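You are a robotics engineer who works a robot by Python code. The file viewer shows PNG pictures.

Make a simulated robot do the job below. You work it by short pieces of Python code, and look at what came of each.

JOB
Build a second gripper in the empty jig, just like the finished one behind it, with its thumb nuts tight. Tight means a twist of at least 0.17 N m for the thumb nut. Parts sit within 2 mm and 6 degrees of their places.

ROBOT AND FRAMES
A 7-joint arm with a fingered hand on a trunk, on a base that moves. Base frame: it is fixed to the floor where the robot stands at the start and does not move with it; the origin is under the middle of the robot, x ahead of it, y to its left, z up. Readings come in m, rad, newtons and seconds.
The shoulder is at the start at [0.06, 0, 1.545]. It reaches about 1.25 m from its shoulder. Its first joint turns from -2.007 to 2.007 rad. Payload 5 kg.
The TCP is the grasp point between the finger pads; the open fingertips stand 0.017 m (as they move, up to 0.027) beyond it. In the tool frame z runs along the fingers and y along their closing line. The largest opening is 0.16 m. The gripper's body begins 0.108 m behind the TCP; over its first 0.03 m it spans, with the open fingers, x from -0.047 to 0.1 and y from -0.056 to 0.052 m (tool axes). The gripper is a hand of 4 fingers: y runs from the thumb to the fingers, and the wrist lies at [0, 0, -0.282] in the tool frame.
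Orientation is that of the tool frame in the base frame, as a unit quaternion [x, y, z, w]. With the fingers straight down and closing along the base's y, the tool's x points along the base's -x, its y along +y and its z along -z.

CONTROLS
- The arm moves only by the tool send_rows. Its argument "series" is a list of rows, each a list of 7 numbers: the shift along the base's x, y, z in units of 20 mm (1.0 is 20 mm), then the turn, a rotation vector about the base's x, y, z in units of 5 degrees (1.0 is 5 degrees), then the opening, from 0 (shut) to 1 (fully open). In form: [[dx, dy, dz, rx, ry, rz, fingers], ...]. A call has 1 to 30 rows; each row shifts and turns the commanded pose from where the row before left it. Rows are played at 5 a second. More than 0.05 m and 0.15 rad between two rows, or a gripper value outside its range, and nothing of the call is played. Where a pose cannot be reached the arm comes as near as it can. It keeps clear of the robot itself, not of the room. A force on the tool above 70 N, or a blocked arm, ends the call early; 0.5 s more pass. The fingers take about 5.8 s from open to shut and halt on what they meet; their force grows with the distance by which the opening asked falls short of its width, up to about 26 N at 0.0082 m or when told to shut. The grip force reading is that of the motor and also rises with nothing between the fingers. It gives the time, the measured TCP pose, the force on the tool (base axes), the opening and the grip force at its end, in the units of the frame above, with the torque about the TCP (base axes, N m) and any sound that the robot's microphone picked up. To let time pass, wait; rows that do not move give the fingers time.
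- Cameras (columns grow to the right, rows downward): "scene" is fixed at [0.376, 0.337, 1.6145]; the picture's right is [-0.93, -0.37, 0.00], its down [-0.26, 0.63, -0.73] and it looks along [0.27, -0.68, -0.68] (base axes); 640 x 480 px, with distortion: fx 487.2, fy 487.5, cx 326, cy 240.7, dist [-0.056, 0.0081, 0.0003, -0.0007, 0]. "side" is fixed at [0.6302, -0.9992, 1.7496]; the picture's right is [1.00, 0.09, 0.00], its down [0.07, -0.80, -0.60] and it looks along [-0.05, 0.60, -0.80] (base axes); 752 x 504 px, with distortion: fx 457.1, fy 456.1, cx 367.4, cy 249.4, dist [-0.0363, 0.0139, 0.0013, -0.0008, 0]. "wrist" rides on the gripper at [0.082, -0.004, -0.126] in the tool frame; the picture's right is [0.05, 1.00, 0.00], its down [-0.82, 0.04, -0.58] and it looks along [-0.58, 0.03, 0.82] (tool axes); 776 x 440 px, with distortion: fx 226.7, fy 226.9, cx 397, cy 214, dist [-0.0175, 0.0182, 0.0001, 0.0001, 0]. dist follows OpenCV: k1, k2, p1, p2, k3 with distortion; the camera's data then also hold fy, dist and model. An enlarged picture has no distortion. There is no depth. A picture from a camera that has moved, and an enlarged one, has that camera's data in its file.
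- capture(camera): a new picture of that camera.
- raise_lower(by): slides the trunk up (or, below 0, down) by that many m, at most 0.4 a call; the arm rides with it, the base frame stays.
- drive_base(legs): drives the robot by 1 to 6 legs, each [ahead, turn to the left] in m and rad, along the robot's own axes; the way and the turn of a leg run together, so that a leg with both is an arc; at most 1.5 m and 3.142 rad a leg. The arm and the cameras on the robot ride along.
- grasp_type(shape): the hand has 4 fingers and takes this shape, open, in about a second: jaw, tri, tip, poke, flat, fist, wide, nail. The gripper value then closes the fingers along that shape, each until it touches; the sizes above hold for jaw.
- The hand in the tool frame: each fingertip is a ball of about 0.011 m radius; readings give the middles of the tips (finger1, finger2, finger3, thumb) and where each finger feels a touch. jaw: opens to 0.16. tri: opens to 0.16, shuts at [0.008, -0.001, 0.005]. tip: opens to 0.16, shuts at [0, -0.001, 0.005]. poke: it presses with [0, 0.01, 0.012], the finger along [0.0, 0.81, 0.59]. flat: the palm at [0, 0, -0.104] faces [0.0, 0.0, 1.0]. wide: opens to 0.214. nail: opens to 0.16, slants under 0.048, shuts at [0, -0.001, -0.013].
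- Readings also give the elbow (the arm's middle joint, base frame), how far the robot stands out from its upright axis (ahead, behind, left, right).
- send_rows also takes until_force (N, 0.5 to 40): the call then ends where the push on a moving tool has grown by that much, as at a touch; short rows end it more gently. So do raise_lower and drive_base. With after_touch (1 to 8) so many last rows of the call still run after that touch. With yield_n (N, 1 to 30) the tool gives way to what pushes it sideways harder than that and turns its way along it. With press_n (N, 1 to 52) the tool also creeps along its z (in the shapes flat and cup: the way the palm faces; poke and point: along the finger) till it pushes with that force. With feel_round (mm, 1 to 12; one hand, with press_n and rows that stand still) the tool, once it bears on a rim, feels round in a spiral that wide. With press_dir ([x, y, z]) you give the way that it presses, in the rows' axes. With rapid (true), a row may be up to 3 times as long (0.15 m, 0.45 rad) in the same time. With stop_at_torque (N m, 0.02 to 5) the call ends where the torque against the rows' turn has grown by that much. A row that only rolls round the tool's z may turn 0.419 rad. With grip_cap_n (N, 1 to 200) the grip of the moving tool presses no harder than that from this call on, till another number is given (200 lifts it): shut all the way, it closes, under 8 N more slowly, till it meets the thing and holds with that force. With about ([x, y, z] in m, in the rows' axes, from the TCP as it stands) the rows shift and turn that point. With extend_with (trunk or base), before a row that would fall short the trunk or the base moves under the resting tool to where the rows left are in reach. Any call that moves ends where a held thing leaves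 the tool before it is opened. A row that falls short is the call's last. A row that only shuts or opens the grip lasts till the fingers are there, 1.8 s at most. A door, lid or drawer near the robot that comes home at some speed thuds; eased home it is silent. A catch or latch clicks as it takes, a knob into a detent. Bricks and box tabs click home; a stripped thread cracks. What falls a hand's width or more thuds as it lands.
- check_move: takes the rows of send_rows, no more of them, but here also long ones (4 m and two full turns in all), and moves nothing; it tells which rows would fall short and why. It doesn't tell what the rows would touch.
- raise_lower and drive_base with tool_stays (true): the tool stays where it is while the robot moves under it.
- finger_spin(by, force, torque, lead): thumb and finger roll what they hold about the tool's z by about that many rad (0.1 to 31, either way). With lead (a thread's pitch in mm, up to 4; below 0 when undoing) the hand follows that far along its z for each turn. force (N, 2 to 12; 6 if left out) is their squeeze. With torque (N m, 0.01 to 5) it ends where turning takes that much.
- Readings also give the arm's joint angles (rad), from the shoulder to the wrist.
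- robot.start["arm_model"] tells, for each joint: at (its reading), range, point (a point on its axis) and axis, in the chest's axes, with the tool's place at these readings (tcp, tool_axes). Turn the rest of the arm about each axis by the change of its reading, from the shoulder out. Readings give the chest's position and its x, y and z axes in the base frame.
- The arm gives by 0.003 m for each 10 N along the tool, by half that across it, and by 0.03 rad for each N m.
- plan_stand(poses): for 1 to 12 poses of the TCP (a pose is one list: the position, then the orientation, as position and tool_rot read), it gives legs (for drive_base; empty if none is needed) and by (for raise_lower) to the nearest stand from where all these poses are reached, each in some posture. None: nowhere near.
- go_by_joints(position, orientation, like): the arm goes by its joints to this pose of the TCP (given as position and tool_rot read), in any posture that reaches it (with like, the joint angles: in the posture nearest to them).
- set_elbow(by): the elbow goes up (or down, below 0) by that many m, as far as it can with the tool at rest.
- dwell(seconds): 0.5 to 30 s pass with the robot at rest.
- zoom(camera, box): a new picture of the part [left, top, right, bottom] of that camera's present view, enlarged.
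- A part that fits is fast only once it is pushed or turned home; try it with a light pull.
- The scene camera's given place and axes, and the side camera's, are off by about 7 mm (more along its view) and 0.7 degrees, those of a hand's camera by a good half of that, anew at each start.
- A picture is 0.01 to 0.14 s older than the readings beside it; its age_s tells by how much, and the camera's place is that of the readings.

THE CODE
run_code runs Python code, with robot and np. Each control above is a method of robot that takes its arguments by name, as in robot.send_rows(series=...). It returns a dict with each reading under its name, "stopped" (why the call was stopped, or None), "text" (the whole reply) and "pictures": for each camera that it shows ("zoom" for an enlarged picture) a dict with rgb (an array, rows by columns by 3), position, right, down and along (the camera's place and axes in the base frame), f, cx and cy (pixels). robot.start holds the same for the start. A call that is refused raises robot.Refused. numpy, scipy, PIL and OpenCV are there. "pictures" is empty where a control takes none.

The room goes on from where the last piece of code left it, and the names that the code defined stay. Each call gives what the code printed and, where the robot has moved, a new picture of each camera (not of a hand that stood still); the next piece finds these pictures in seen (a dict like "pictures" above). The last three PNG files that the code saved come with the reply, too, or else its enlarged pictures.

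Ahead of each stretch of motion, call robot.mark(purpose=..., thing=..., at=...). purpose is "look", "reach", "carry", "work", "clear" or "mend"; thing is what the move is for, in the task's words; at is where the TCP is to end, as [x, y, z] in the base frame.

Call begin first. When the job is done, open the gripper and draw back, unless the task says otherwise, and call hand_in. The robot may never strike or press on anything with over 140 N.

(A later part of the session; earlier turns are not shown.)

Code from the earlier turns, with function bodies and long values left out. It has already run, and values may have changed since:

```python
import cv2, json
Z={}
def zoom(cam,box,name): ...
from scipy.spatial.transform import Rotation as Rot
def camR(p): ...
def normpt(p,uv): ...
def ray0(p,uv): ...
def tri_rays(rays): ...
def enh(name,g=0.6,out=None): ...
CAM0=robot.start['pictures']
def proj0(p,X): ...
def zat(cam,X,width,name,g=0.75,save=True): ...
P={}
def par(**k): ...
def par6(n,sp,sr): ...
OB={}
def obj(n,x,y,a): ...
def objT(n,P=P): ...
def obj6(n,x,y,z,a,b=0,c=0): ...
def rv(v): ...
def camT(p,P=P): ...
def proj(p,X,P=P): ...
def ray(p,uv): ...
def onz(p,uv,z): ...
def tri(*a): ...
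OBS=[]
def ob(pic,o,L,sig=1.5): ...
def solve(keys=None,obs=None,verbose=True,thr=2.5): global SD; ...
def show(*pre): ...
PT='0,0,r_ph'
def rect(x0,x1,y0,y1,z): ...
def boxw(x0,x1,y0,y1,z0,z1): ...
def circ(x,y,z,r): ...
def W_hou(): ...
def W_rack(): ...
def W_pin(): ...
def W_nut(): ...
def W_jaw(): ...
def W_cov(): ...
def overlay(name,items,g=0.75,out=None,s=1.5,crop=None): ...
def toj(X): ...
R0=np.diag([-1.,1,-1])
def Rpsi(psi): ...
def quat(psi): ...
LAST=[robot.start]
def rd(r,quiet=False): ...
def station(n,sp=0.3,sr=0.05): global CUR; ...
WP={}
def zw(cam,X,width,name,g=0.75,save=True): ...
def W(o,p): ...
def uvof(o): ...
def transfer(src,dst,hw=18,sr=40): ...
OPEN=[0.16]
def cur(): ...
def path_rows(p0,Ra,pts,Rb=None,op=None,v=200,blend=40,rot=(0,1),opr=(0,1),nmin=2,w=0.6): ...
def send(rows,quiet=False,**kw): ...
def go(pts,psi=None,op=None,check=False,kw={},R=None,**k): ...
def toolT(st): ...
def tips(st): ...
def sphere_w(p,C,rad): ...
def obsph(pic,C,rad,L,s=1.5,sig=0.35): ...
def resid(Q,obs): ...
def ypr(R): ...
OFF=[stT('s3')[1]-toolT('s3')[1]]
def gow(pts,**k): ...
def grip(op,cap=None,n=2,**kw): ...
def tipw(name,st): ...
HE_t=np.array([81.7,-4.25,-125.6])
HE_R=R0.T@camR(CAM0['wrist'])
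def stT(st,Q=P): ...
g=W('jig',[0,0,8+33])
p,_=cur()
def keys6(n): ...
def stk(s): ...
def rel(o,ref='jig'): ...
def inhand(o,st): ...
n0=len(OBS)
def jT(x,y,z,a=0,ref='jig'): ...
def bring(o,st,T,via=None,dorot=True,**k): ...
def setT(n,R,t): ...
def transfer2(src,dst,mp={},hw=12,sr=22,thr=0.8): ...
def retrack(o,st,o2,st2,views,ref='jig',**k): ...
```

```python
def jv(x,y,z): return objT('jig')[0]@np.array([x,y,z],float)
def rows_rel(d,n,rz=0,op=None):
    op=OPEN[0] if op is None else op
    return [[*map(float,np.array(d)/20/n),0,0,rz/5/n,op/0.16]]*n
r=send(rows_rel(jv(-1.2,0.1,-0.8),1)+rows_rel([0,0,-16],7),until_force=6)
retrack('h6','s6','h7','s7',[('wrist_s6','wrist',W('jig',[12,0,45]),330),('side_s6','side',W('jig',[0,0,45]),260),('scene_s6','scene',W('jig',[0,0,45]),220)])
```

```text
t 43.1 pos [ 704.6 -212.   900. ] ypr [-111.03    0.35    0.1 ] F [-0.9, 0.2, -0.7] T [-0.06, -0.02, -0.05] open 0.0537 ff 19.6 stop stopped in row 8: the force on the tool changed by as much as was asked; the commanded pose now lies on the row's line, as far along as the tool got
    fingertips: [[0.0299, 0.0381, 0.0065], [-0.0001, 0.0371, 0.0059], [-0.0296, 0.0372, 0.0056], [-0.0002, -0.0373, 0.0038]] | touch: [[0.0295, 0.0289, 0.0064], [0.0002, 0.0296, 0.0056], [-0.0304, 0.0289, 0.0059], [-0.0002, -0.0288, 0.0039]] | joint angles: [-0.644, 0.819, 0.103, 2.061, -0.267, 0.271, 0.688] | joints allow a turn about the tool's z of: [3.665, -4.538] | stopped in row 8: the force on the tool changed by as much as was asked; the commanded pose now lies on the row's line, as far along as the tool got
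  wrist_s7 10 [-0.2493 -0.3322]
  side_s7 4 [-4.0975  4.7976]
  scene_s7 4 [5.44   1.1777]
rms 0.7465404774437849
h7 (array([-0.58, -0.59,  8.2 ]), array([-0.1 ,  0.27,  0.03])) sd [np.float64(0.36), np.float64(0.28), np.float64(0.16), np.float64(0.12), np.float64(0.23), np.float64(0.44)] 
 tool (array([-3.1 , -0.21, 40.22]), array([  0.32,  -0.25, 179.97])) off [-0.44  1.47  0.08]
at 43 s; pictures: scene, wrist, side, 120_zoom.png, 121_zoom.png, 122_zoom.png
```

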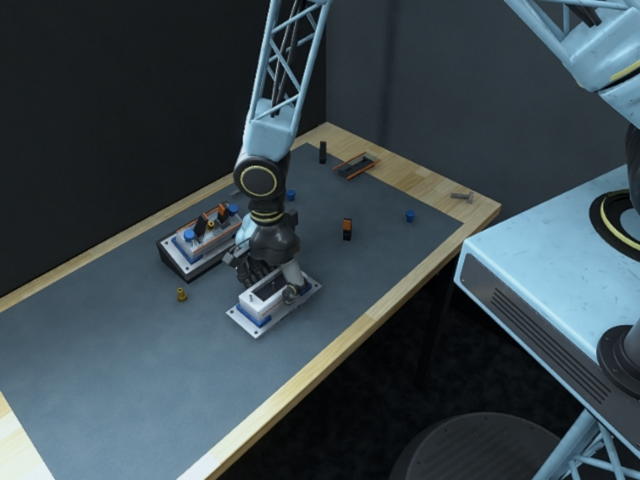

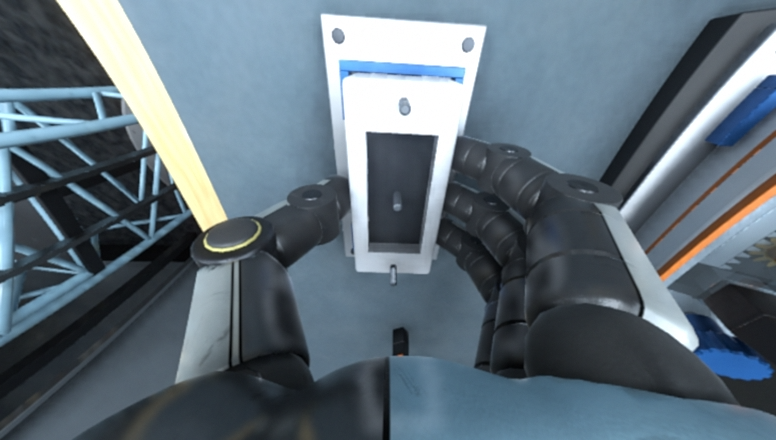

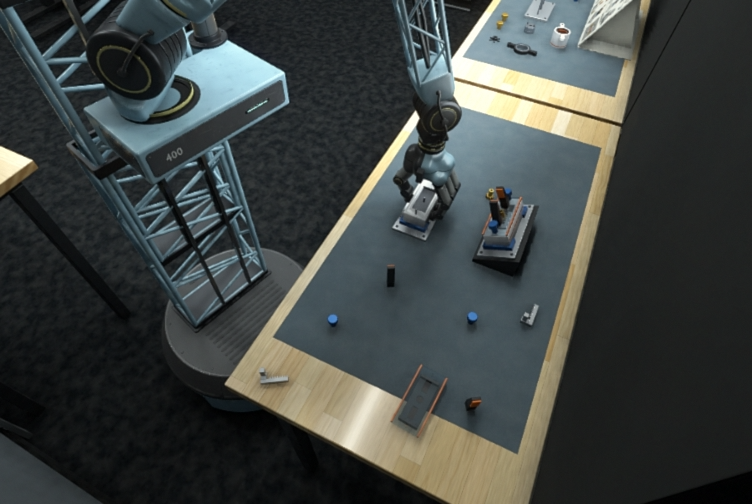

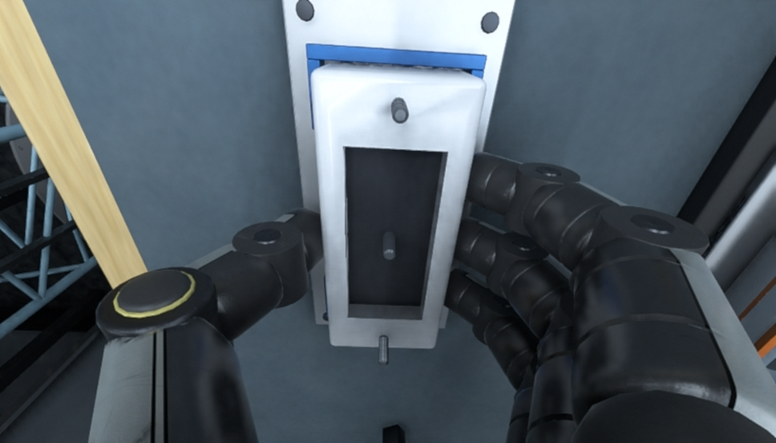

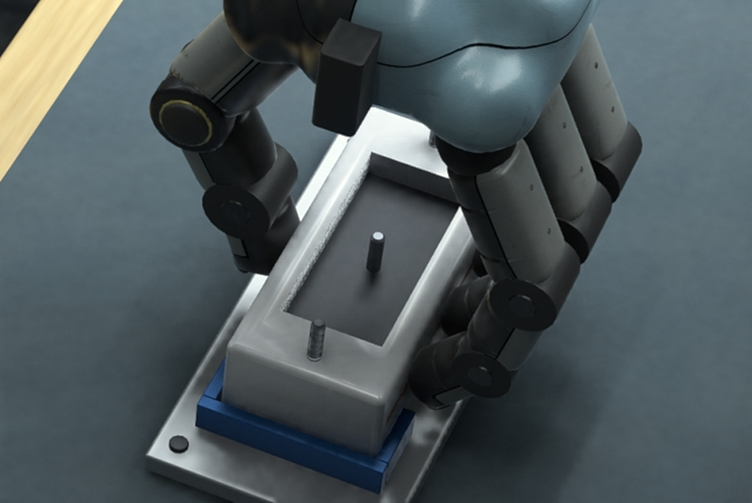

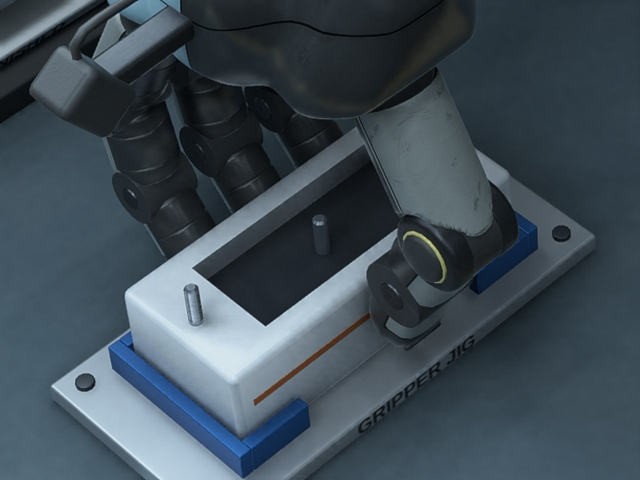

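```python
p,_=cur()
robot.mark(purpose='clear',thing='housing',at=list((p+[0,0,70])/1000))
grip(0.078,n=1)
go([p+[0,0,70]],op=0.10,v=130)
robot.mark(purpose='reach',thing='rack',at=list(W('rA',[0,0,30])/1000))
r=rd(robot.grasp_type(shape='tip'));OPEN[0]=0.16;print(r['fingertips'])
gow([W('jig',[-120,-20,160]),W('jig',[-215,-190,150])],psi=45,op=0.035,blend=100,w=0.7)
station('s8',1.2,0.15)
p,_=cur()
zw('side',p+[0,0,130],700,'handD8',0.6)
zw('scene',p+[0,0,130],560,'handS8',0.6);
```

```text
t 44.4 pos [ 704.9 -211.8  899.8] ypr [-111.03    0.41    0.01] F [0.0, -0.1, -0.6] T [0.05, 0.01, -0.04] open 0.0764 ff 0.0 stop None
    mean force: [-0.34, -0.15, -0.03] | fingertips: [[0.0301, 0.0492, 0.0061], [0.0002, 0.0494, 0.0056], [-0.03, 0.0489, 0.0065], [0.0008, -0.0508, 0.004]] | joint angles: [-0.641, 0.82, 0.106, 2.059, -0.267, 0.271, 0.684] | joints allow a turn about the tool's z of: [3.665, -4.538]
t 46.1 pos [ 703.7 -211.   970.1] ypr [-111.03    0.41    0.01] F [-0.2, 0.7, 0.6] T [0.0, -0.01, 0.02] open 0.0958 ff 0.0 stop None
    fingertips: [[0.0297, 0.0603, 0.0055], [0.0001, 0.0606, 0.0065], [-0.0303, 0.0596, 0.006], [-0.0003, -0.0619, 0.004]] | joint angles: [-0.604, 0.686, 0.15, 2.091, -0.239, 0.375, 0.658] | joints allow a turn about the tool's z of: [3.491, -4.538]
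    err [-0.9  1.   0.1]
t 47.0 pos [ 703.9 -211.1  969.8] ypr [-111.03    0.41    0.01] F [0.2, 0.4, 0.2] T [-0.01, -0.02, -0.02] open 0.1594 ff 0.1 stop None
[[0.0301, 0.1211, -0.0117], [-0.0001, 0.0902, 0.0058], [-0.0301, 0.1213, -0.0117], [-0.0001, -0.0916, 0.0052]]
t 52.2 pos [ 803.4 -478.9 1010. ] ypr [44.92 -0.11 -0.04] F [-1.4, 0.6, 0.2] T [-0.01, -0.04, 0.05] open 0.0355 ff 0.0 stop None
    fingertips: [[0.0298, 0.1212, -0.0128], [-0.0001, 0.0265, 0.0061], [-0.0308, 0.1208, -0.011], [-0.0003, -0.0291, 0.0037]] | joint angles: [0.255, 0.974, 0.845, 1.726, -0.922, 0.888, -2.004] | joints allow a turn about the tool's z of: [6.283, -1.222]
    err [ 0.21 -1.88  0.14]
at 52 s; pictures: scene, wrist, side, handD8.png, handS8.png
```

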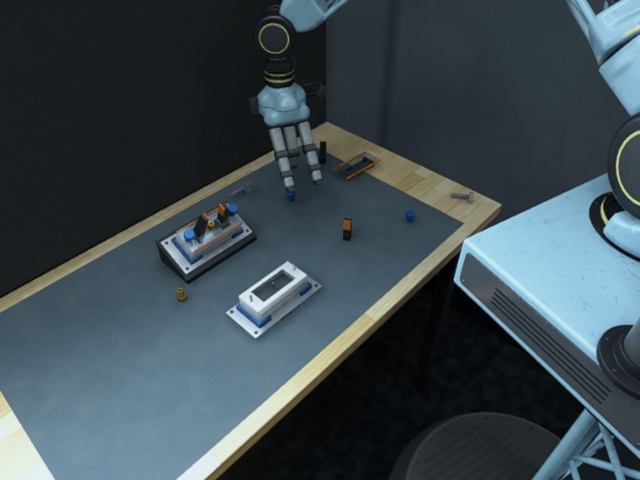

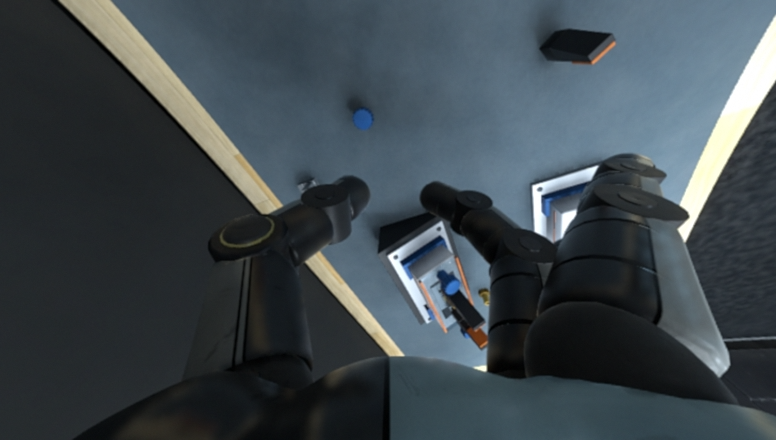

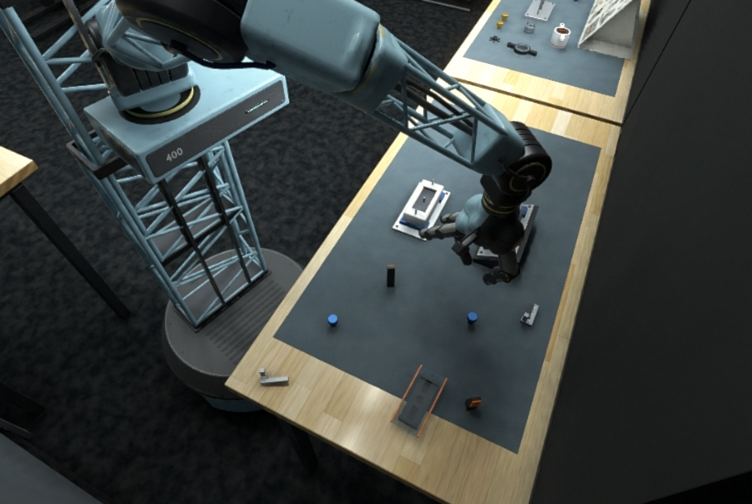

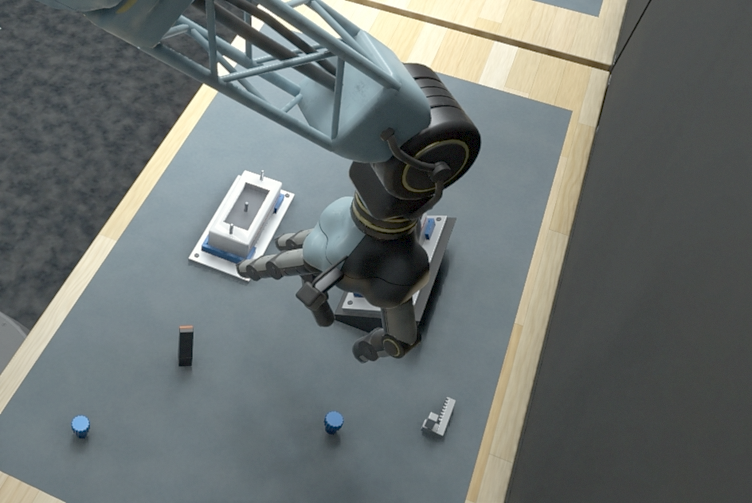

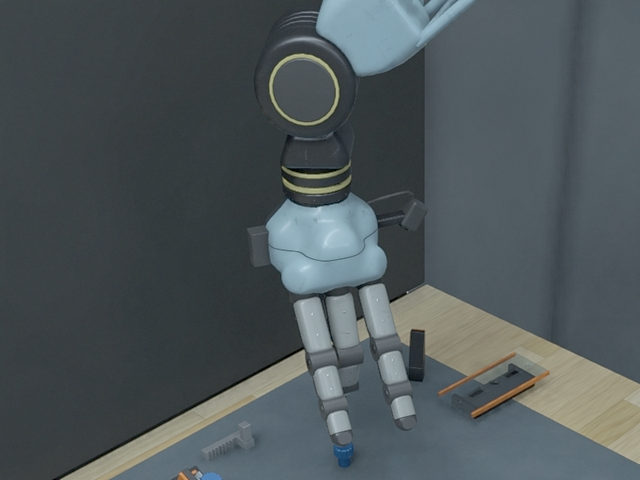

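```python
X,e=tri(('s8_full',(246,229)),('handD8',(393,346)));R,t=stT('s8');print('thumb knuckle',(X-t)@R,e)
for uv in [(90,0),(240,170),(402,355)]: print(toj(onz('s8_full',uv,P['z0'])))
kn=((X-t)@R)[1]
assert kn>-72
OFF[0]=np.zeros(3)
a=W('rA',[0,0,0])
gow([a+[-5,0,110],a+[0,0,62]],psi=P['rA_a'],op=0.028,blend=60,v=150)
station('s9',1.2,0.15)
zw('wrist',W('rA',[12,-5,25]),150,'rAW9',0.7)
overlay('rAW9',[('rA',W_rack()),tipw('rAW9','s9')],0.7)
```

```text
thumb knuckle [ 15.9978 -61.5741 -55.1281] [np.float64(1.3069691665359509), np.float64(1.3069691665359606)]
[-411.3602 -397.5337    0.    ]
[-246.8121 -398.7942    0.    ]
[ 325.088  -384.0174    0.    ]
t 54.8 pos [ 930.3 -506.5  921.3] ypr [65.92  0.22 -0.13] F [-1.0, -0.1, -0.1] T [0.03, -0.03, 0.01] open 0.0296 ff 0.0 stop None
    fingertips: [[0.0305, 0.1255, -0.0155], [-0.0002, 0.025, 0.006], [-0.0297, 0.1244, -0.0151], [-0.0005, -0.0273, 0.0039]] | joint angles: [0.103, 1.276, 0.846, 1.272, -1.0, 1.025, -2.48] | joints allow a turn about the tool's z of: [6.283, -0.524]
    err [ 1.82  0.73 -0.56]
at 55 s; pictures: scene, wrist, side, rAW9.png, rAW9_o.png
```

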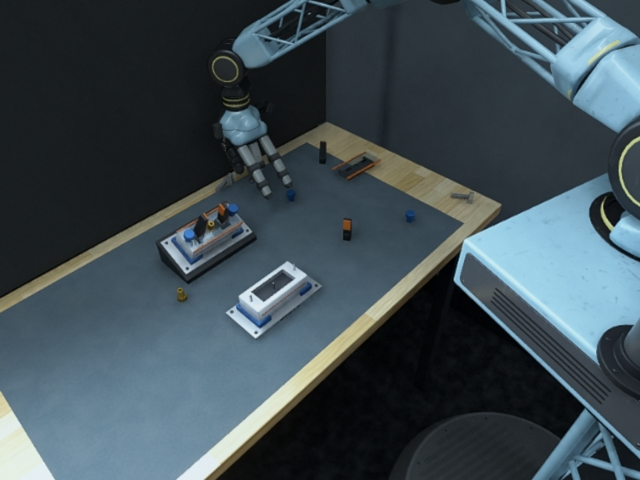

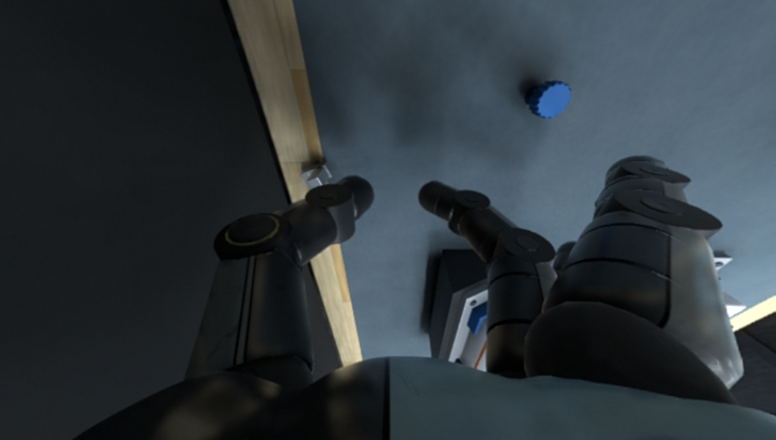

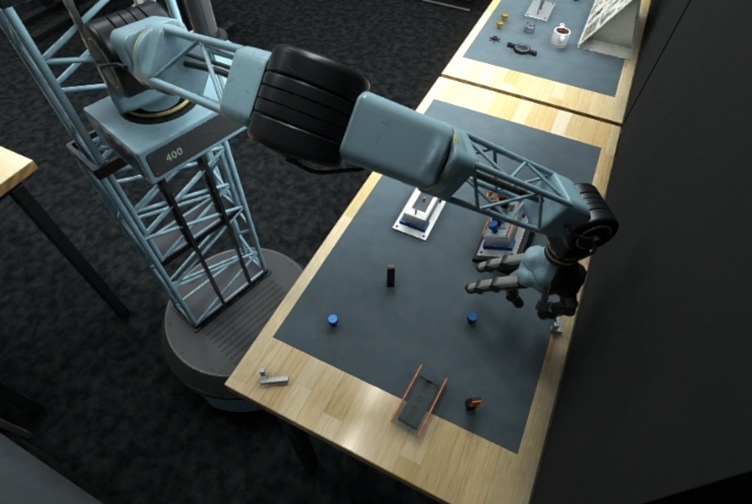

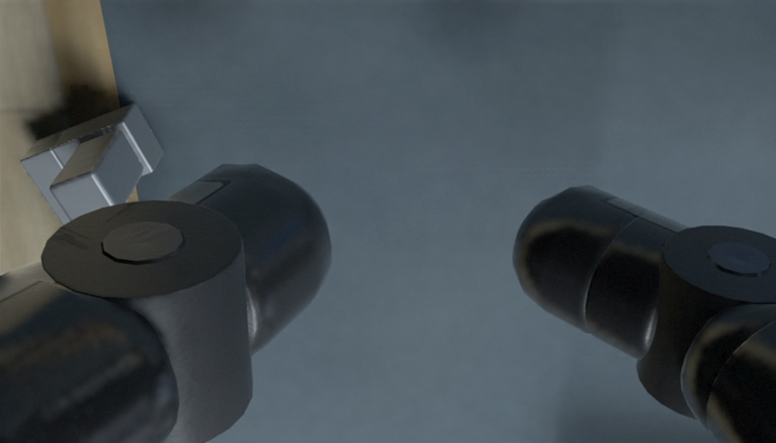

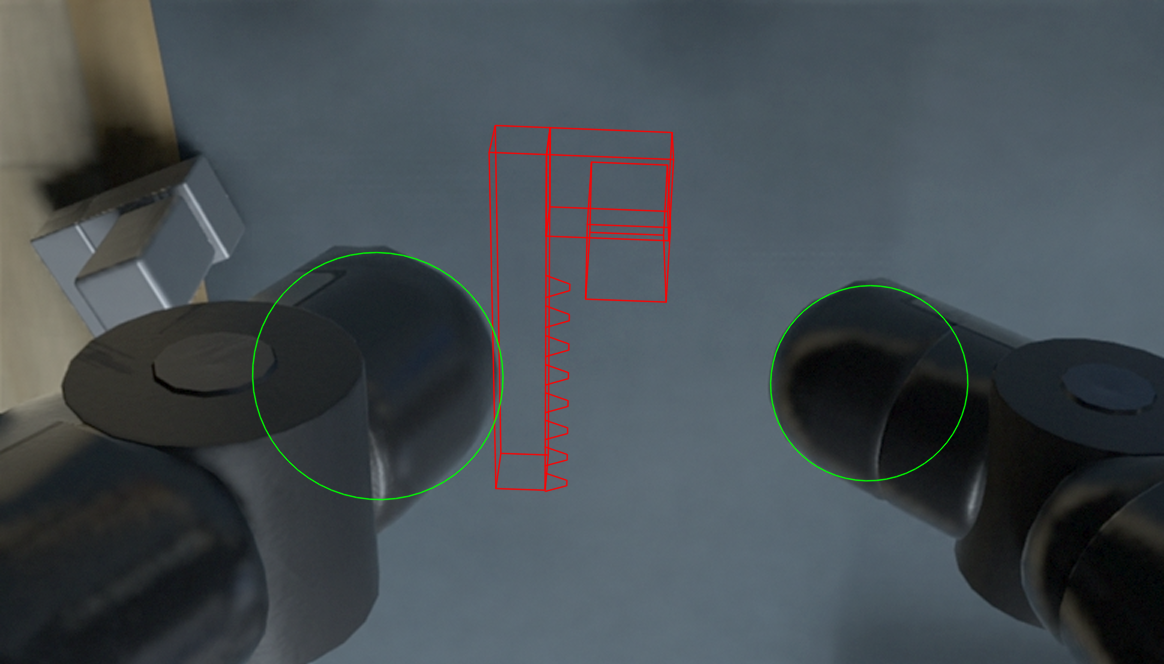

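```python
X=onz('rAW9',(21,160),P['z0']+9.8);print(X,toj(X))
print(LAST[0]['text'])
zw('side',X+[0,20,5],160,'rAD9',0.6)
zw('scene',X+[0,20,5],160,'rAS9',0.6)
zw('wrist',X+[0,20,5],150,'rAW9b',0.6);
```

```text
[1006.0351 -531.2719  869.6642] [-191.7847 -398.2016    9.8   ]
time: 54.8
position: [0.9303, -0.5065, 0.9213]
tool_rot: [-0.544, 0.839, -0.002, -0.001]
wrist_force: [-1.0, -0.1, -0.1]
wrist_torque: [0.03, -0.03, 0.01]
opening: 0.0296
finger_force: 0.0
shape: tip
fingertips: [[0.0305, 0.1255, -0.0155], [-0.0002, 0.025, 0.006], [-0.0297, 0.1244, -0.0151], [-0.0005, -0.0273, 0.0039]]
joint angles: [0.103, 1.276, 0.846, 1.272, -1.0, 1.025, -2.48]
elbow: [0.5265, -0.5648, 1.4213]
joints allow a turn about the tool's z of: [6.283, -0.524]
trunk travel left (down, up): [-0.66, 0.33]
robot x, y, heading: [0.103, -0.2191, -0.651]
stands out: [0.913, 0.31, 0.35, 0.35]
chest position: [0.1017, -0.2202, 1.306]
chest axes: [[0.7951, -0.6064, -0.0002], [0.6064, 0.7951, -0.0001], [0.0002, 0.0, 1.0]]
at 55 s; pictures: rAD9.png, rAS9.png, rAW9b.png
```

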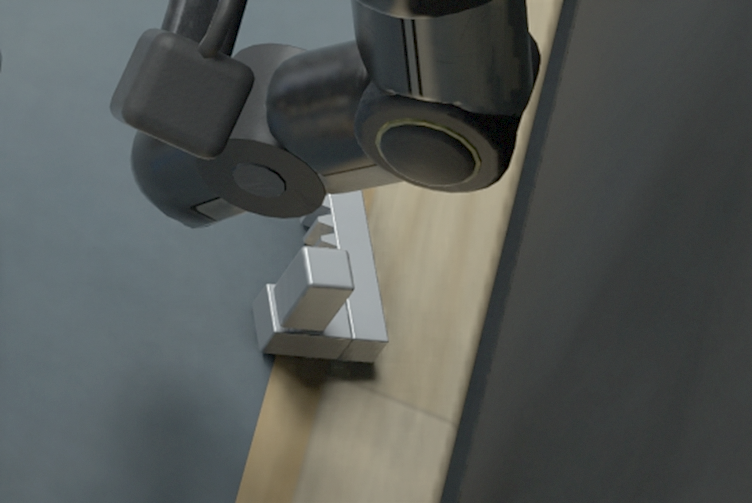

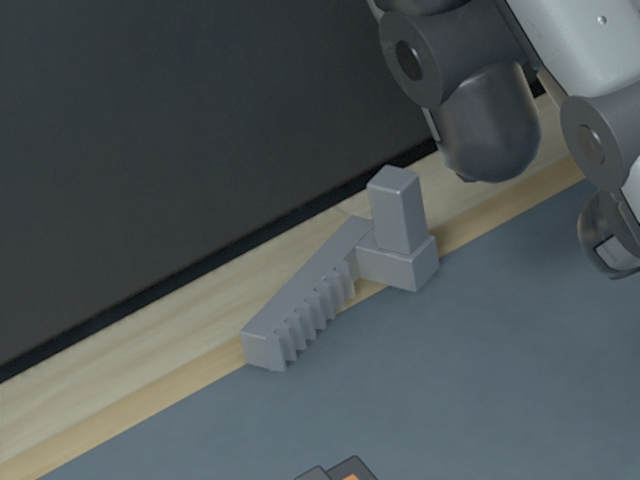

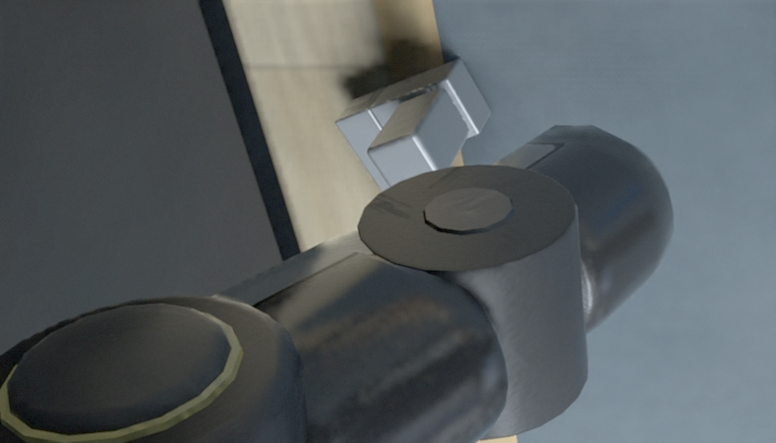

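```python
n0=len(OBS)
obj('rA2',988,-527,95)
ob('rAD9','rA2',[(PT,(329,267.5)),('-r_bx,-r_yo,r_h',(388.5,341)),('-r_bx,-r_yi,r_h',(353,338.5)),('-r_bx,r_by,r_h',(274,332)),('r_bx,r_by,r_h',(267,283)),('-r_bx,-r_yo,0',(373,362)),('-r_bx,r_by,0',(260,352))],1.2)
ob('rAS9','rA2',[(PT,(392.5,178.5)),('r_L,-r_yo,r_h',(239,332)),('r_L,-r_yi,r_h',(265,338)),('r_bx,r_by,r_h',(412,260)),('-r_bx,r_by,r_h',(434,236)),('r_bx,r_by,0',(417,293)),('-r_bx,-r_yo,r_h',(352,215))],1.2)
ob('rAW9b','rA2',[('-r_bx,-r_yo,r_h',(335,122)),('-r_bx,r_by,0',(460,57)),('r_bx,r_by,0',(492,112))],1.2)
zw('wrist',W('nA',[0,0,20]),70,'nAW9',0.7)
solve(['rA2_x','rA2_y','rA2_a']+stk('s9'),OBS[n0:]);show('rA2','s9_');print(rel('rA2'))
for n,uv in [('rAD9',(441,500)),('rAD9',(563,0)),('rAS9',(0,382)),('rAS9',(365,189)),('rAW9b',(222,0)),('rAW9b',(301,250))]: print('edge',n,toj(onz(n,uv,P['z0'])))
# the panel's lower edge, as a line along the bench
def linefit(L):
    A=[];b=[]
    Rj,tj=objT('jig')
    for n,uv in L:
        o,d=ray(n,uv);o=toj(o);d=d@Rj;nn=np.array([d[2],-d[1]]);nn/=np.linalg.norm(nn);A.append(nn);b.append(nn@o[1:])
    s=np.linalg.lstsq(np.array(A),np.array(b),rcond=None)[0];return s,np.array(A)@s-b
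print(linefit([('rAD9',(463,500)),('rAD9',(579,0)),('rAS9',(0,368)),('rAS9',(365,173)),('rAW9b',(198,0)),('rAW9b',(282,257))]))
zw('scene',W('jig',[-600,-420,150]),500,'wallS',0.45)
zw('side',W('jig',[-200,-350,300]),350,'wallD',0.5);
```

```text
rms 0.49208500528381405
rA2_x=989.32(0.08)  rA2_y=-524.28(0.09)  rA2_a=89.40(0.25)
s9_0=-0.70(0.61)  s9_1=0.89(0.57)  s9_2=0.53(1.01)  s9_3=-0.05(0.14)  s9_4=-0.03(0.14)  s9_5=-0.01(0.15)
(array([-191.36, -380.09,    0.  ]), array([20.77,  0.  ,  0.  ]))
edge rAD9 [-216.5906 -419.3605    0.    ]
edge rAD9 [ -78.6079 -419.1605   -0.    ]
edge rAS9 [ -93.3838 -418.3877    0.    ]
edge rAS9 [-207.2418 -417.9275    0.    ]
edge rAW9b [-210.1687 -418.7477    0.    ]
edge rAW9b [-155.7976 -418.6373    0.    ]
(array([-422.9464,    0.3911]), array([-0.5308,  0.5525,  0.1639, -0.1451, -0.0032, -0.035 ]))
at 55 s; pictures: nAW9.png, wallS.png, wallD.png
```

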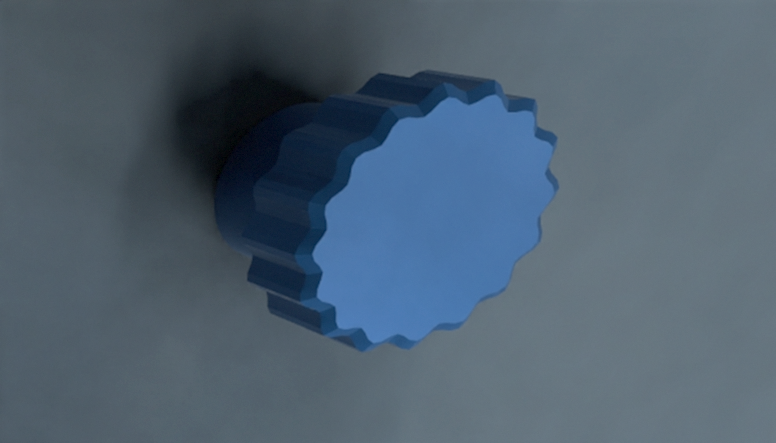

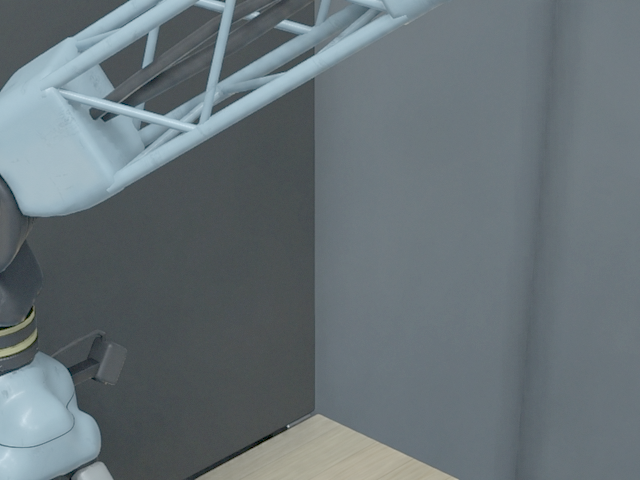

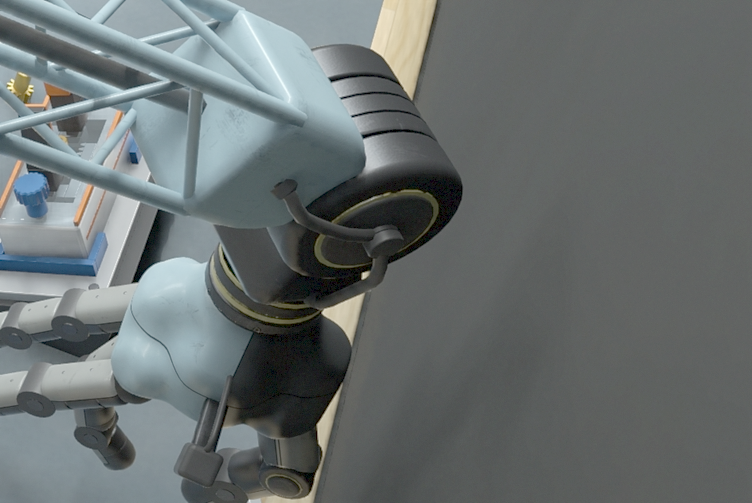

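```python
ob('nAW9','nA',[('0,0,n_h',(441,213))],2.0)
R,t=stT('s9')
for a,b in [((259,181),(468,208)),((426,154),(128,361))]:
    X,e=tri(('rAD9',a),('rAW9b',b));print((X-t)@R,e)
def hand_spheres(w,shape='tip'):
    h=w/2;S=[]
    def chain(pts,rs,name):
        for (a,b,ra,rb) in zip(pts[:-1],pts[1:],rs[:-1],rs[1:]):
            for u in np.linspace(0,1,5): S.append((np.array(a,float)*(1-u)+np.array(b,float)*u,ra*(1-u)+rb*u,name))
    chain([(0,-h-13,4),(0,-h*0.85-25,-22),(0,-h*0.45-54,-55),(0,-42,-110)],[13,17,20,17],'thumb')
    for x in (30,0,-30):
        if x==0 or shape=='jaw': chain([(x,h+11,6),(x,h*0.85+27,-14),(x,h*0.45+52,-48),(x,42,-105)],[11,15,17,15],'finger')
        else: chain([(x,125,-14),(x,90,-62),(x,42,-105)],[13,17,15],'spare')
    for x in (-22,22):
        for y in (-28,28):
            for z in (-128,-145): S.append((np.array([x,y,z],float),30,'palm'))
    S+=[(np.array([-50,0,-130.]),18,'box'),(np.array([88,-4,-132.]),20,'camera'),(np.array([0,0,-200.]),36,'neck'),(np.array([0,0,-282.]),80,'wrist')]
    return S
BOX={'wall':('jig',(-600,600,-500,-423,0,900)),'table':('jig',(-600,600,-420,180,-40,0)),
'finplate':('fin',(-95,95,-50,50,-40,9)),'finbody':('fin',(-71,71,-35,35,0,53)),'finnuts':('fin',(-67,67,-11,11,0,79)),'finjaws':('fin',(-39,39,-9,9,0,117)),'wedge':('jig',(-95,95,-265,-215,0,35)),
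'housing':('jig',(-66,66,-30,30,0,48)),'stud1':('jig',(-59,-53,-3,3,0,65)),'stud2':('jig',(53,59,-3,3,0,65)),
'jA':('jA',(-9,11,-9,9,0,62)),'jB':('jB',(-9,11,-9,9,0,62)),'nA':('nA',(-11,11,-11,11,0,26)),'nB':('nB',(-11,11,-11,11,0,26)),'pin':('pin',(-10,10,-10,10,0,28)),'cov':('cov',(-64,64,-29,29,0,19)),'rA':('rA2',(-5,5,-5,5,0,30)),'rB':('rB',(-5,5,-5,5,0,30))}
def clear_poses(poses,shape='tip',lim=25):
    best={}
    for p,R,w in poses:
        S=hand_spheres(w,shape);C=np.array([s[0] for s in S])@R.T+p;rad=np.array([s[1] for s in S])
        for n,(o,b) in BOX.items():
            Ro,to=objT(o);L=(C-to)@Ro;lo=np.array(b[::2]);hi=np.array(b[1::2])
            d=np.linalg.norm(L-np.clip(L,lo,hi),axis=1)-rad;i=d.argmin()
            if n not in best or d[i]<best[n][0]: best[n]=(round(float(d[i]),1),S[i][2])
    print({k:v for k,v in best.items() if v[0]<lim})
def clear_path(pts,R=None,op=None,shape='tip',start=None,**k):
    p,Rc=cur() if start is None else start;rows=path_rows(p,Rc,pts,R,op,**k);poses=[(p,Rc,OPEN[0]*1000)]
    for r in rows:
        p=p+np.array(r[:3])*20;Rc=rv(np.array(r[3:6])*5)@Rc;poses.append((p,Rc,r[6]*160))
    clear_poses(poses,shape)
def Rlean(psi,lean): return Rpsi(psi)@Rot.from_euler('y',-lean,degrees=True).as_matrix()
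Rg=Rlean(P['rA2_a']-90,22);print(Rg[:,2])
gp=W('rA2',[0,0,23.5])-Rg@np.array([0,0,5.])
p,_=cur()
pts=[p+[0,0,50],gp+jv(0,12,75),gp+[0,0,28]]
clear_path(pts,Rg,0.026,rot=(0.15,0.65));clear_poses([(gp,Rg,26)])
go(pts,R=Rg,op=0.026,rot=(0.15,0.65),check=True)
```

```text
[ 13.7068 -37.5974 -18.2316] [np.float64(0.001804451256901952), np.float64(0.0018044512567402784)]
[ 15.5902 -60.1858 -51.7911] [np.float64(0.25565407701586285), np.float64(0.25565407701585663)]
[ 0.3746 -0.0039 -0.9272]
{'wall': (21.0, 'thumb'), 'rA': (17.0, 'finger')}
{'wall': (21.0, 'thumb'), 'table': (11.4, 'thumb'), 'finplate': (14.2, 'spare'), 'wedge': (23.5, 'spare'), 'rA': (8.0, 'thumb')}
24 every row is in reach
fingertips at the last pose, as now bent (base frame): [[0.954, -0.399, 0.919], [0.989, -0.499, 0.911], [1.009, -0.399, 0.942], [0.988, -0.551, 0.913]]
at 55 s; pictures: scene, wrist, side
```

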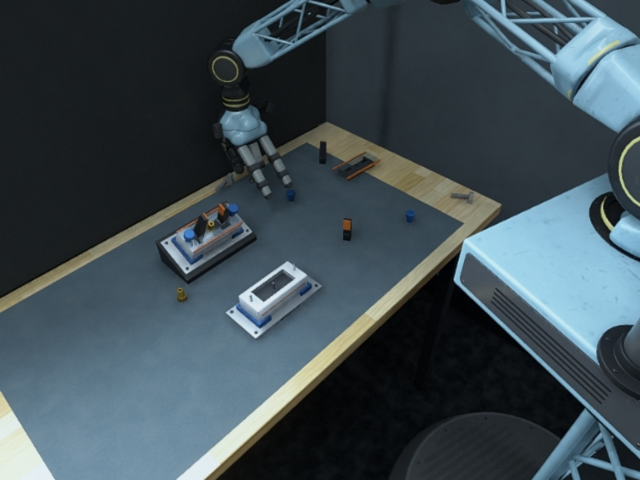

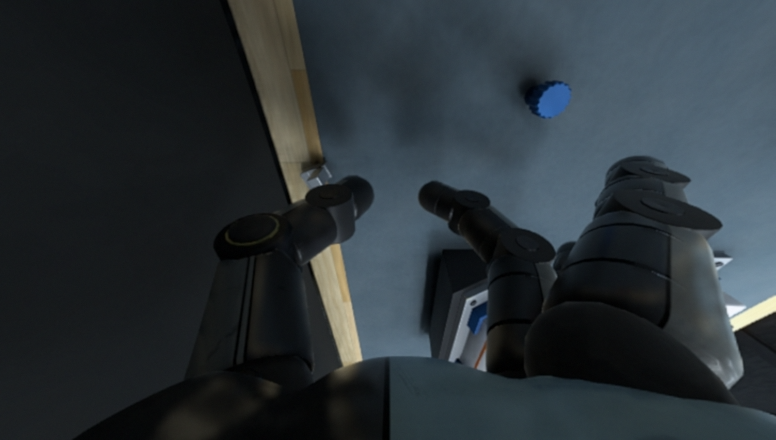

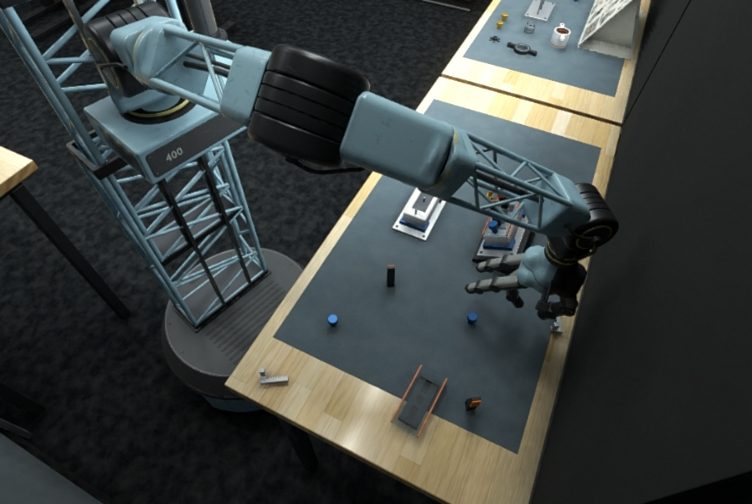

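```python
Rg=Rlean(P['rA2_a']-90,20)
gp=W('rA2',[0,0,24])-Rg@np.array([0,0,5.])
robot.mark(purpose='reach',thing='rack',at=list(gp/1000))
pts=[p+[0,0,50],gp+jv(0,12,75),gp+[0,0,22]]
clear_path(pts,Rg,0.026,rot=(0.15,0.65))
go(pts,R=Rg,op=0.026,rot=(0.15,0.65),w=0.7)
station('s10',1.2,0.15)
zw('wrist',W('rA2',[10,-5,22]),130,'rAW10',0.7)
overlay('rAW10',[('rA2',W_rack()),tipw('rAW10','s10')],0.7)
```

```text
{'wall': (20.9, 'thumb'), 'finplate': (24.3, 'spare'), 'rA': (13.2, 'finger')}
t 59.5 pos [ 985.9 -524.1  910.4] ypr [ -0.36 -20.04   0.06] F [-0.7, -0.2, 0.1] T [0.0, -0.02, 0.0] open 0.0246 ff 0.1 stop None
    fingertips: [[0.0305, 0.1255, -0.0155], [-0.0003, 0.0232, 0.0073], [-0.0301, 0.1183, -0.009], [0.0, -0.0253, 0.0049]] | joint angles: [0.056, 1.18, 0.604, 1.377, -0.902, 0.487, -1.328] | joints allow a turn about the tool's z of: [5.76, -1.745]
    err [-1.71  0.16 -0.16]
at 60 s; pictures: scene, wrist, side, rAW10.png, rAW10_o.png
```

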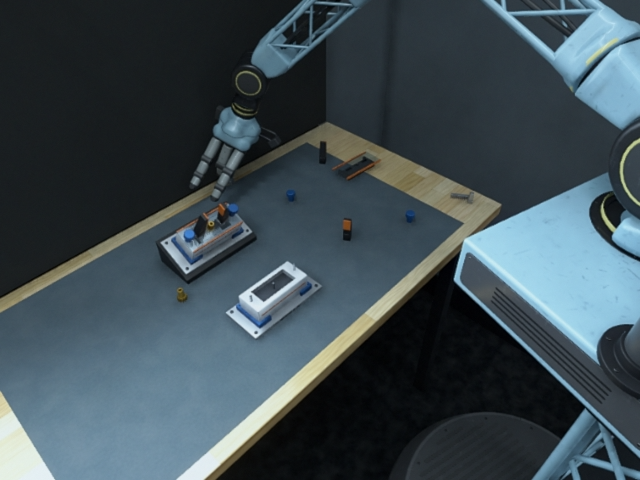

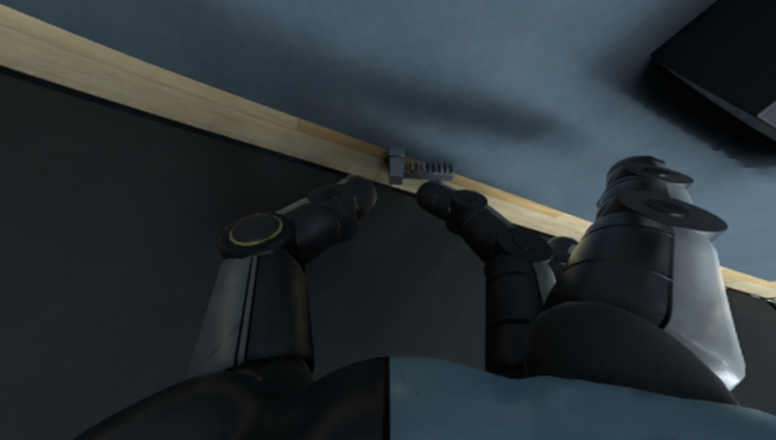

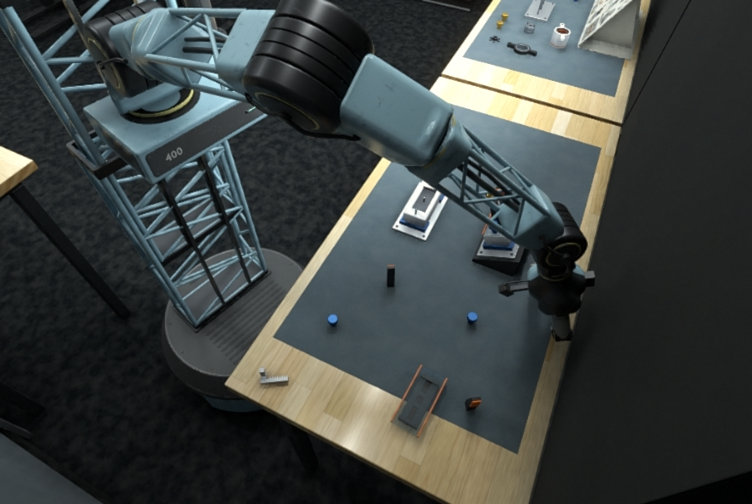

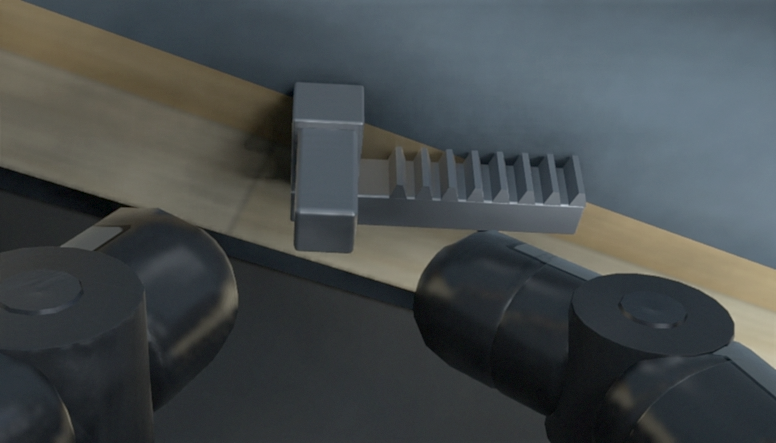

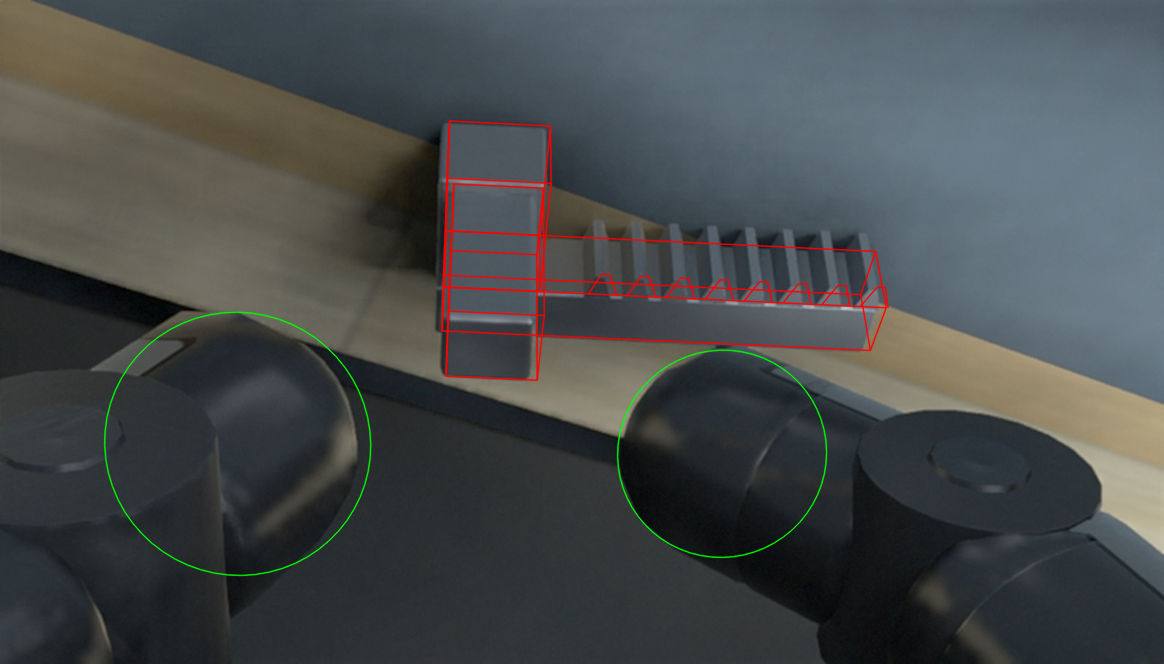

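```python
n0=len(OBS)
ob('rAW10','rA2',[(PT,(325.5,232.5)),('-r_bx,r_by,0',(294.5,82)),('r_bx,r_by,0',(364.5,85)),('r_L,-r_yo,r_h',(575,234)),('r_L,-r_yi,r_h',(583.5,206)),('-r_bx,r_by,r_h',(292.5,120)),('r_bx,r_by,r_h',(363.5,123))],1.0)
solve(stk('s10'),OBS[n0:]);OFF[0]=stT('s10')[1]-cur()[0];print(OFF[0])
gow([gp+[0,0,9],gp],R=Rg,op=0.022,v=40)
station('s11',1.2,0.15);n0=len(OBS)
zw('wrist',W('rA2',[10,-5,22]),130,'rAW11',0.7,save=False);transfer2('rAW10','rAW11')
solve(stk('s11'),OBS[n0:]);R,t=stT('s11');print(rel((R,t+R@[0,0,5]),'rA2'))
overlay('rAW11',[('rA2',W_rack()),tipw('rAW11','s11')],0.7)
```

```text
rms 0.9076251242167527
[-0.4126  0.5786 -0.1554]
t 61.3 pos [ 987.5 -524.4  889.7] ypr [ -0.36 -20.15   0.06] F [-0.6, 0.5, 0.5] T [0.01, 0.0, -0.02] open 0.0219 ff 0.1 stop None
    fingertips: [[0.0305, 0.1255, -0.0155], [-0.0002, 0.022, 0.0062], [-0.0296, 0.1224, -0.0125], [0.0002, -0.0241, 0.005]] | joint angles: [0.042, 1.211, 0.586, 1.356, -0.909, 0.468, -1.325] | joints allow a turn about the tool's z of: [5.76, -1.745]
    err [-0.52  0.44  0.98]
  rAW11 4 [-5.3611  6.8292]
rms 0.8180431193255528
(array([ 0.57, -0.73, 22.01]), array([ 90.28,  20.1 , 179.99]))
at 61 s; pictures: scene, wrist, side, rAW11_o.png
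```

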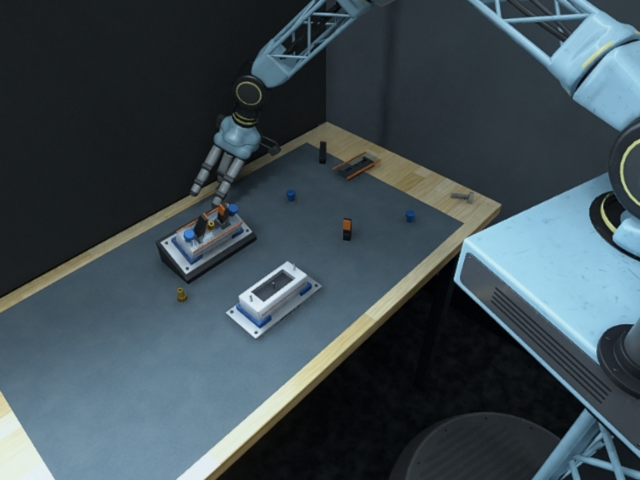

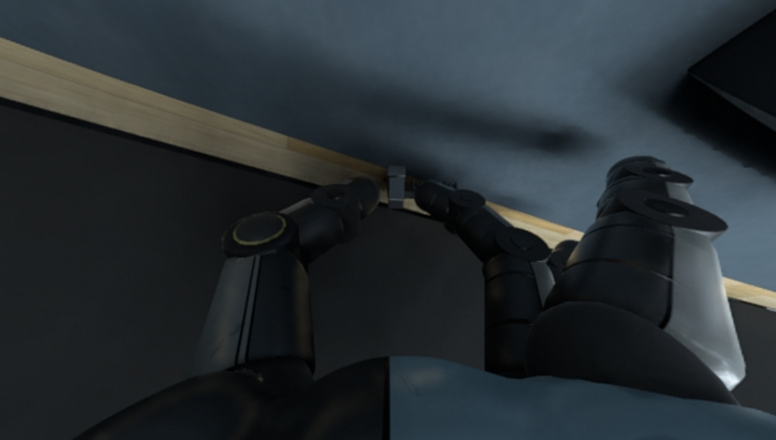

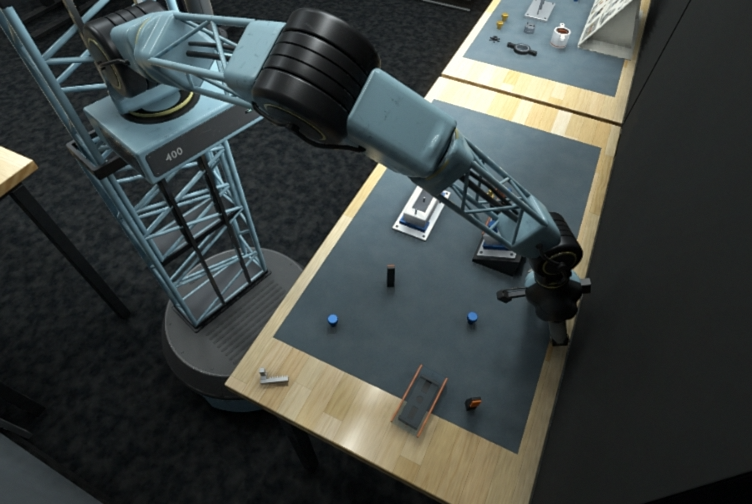

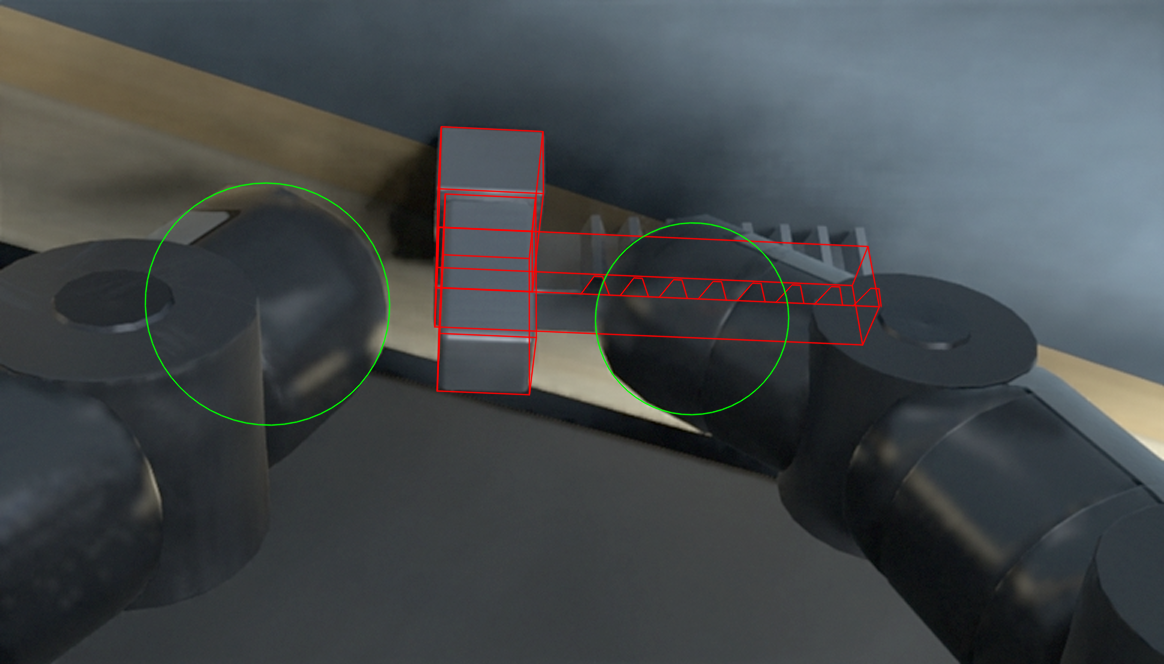

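```python
grip(0.0,cap=12)
SD_PT=W('jig',[-100,100,0])
robot.mark(purpose='carry',thing='rack',at=list((SD_PT+[0,0,28])/1000))
p,_=cur();Zg=p[2]
go([p+[0,0,30]],v=60)
station('s12',1.2,0.15)
zw('wrist',W('rA2',[10,-5,52]),130,'rAW12',0.7,save=False)
Rh,th=inhand('rA2','s11');Rt,tt=stT('s12');setT('r12',Rt@Rh,tt+Rt@th)
overlay('rAW12',[('r12',W_rack()),tipw('rAW12','s12')],0.7)
zw('scene',W('rA2',[10,-5,42]),130,'rAS12',0.7,save=False);overlay('rAS12',[('r12',W_rack())],0.7)
```

```text
t 63.0 pos [ 987.5 -524.2  889.8] ypr [ -0.36 -20.04   0.06] F [0.4, -0.8, 0.0] T [0.01, -0.02, -0.01] open 0.0053 ff 11.9 stop None
    mean force: [-0.15, 0.14, 0.13] | fingertips: [[0.0303, 0.1081, -0.0022], [0.0003, 0.0127, 0.0065], [-0.0302, 0.1077, -0.0012], [-0.0003, -0.0134, 0.0038]] | touch: [-, [0.0001, 0.006, 0.0067], -, [-0.0005, -0.0033, 0.0046]] | joint angles: [0.042, 1.211, 0.588, 1.356, -0.909, 0.469, -1.326] | joints allow a turn about the tool's z of: [5.76, -1.745]
t 64.4 pos [ 986.8 -523.4  920.3] ypr [ -0.36 -20.04   0.06] F [-0.2, 0.9, -0.4] T [-0.02, -0.01, 0.0] open 0.0053 ff 11.8 stop None
    fingertips: [[0.0299, 0.0948, 0.005], [0.0003, 0.0127, 0.0065], [-0.0291, 0.0981, 0.0035], [-0.0003, -0.0134, 0.0038]] | touch: [-, [-0.0003, 0.0053, 0.0064], -, [-0.0002, -0.0042, 0.0045]] | joint angles: [0.061, 1.171, 0.618, 1.379, -0.904, 0.501, -1.328] | joints allow a turn about the tool's z of: [5.76, -1.745]
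    err [-0.7  0.8  0.5]
at 64 s; pictures: scene, wrist, side, rAW12_o.png, rAS12_o.png
```

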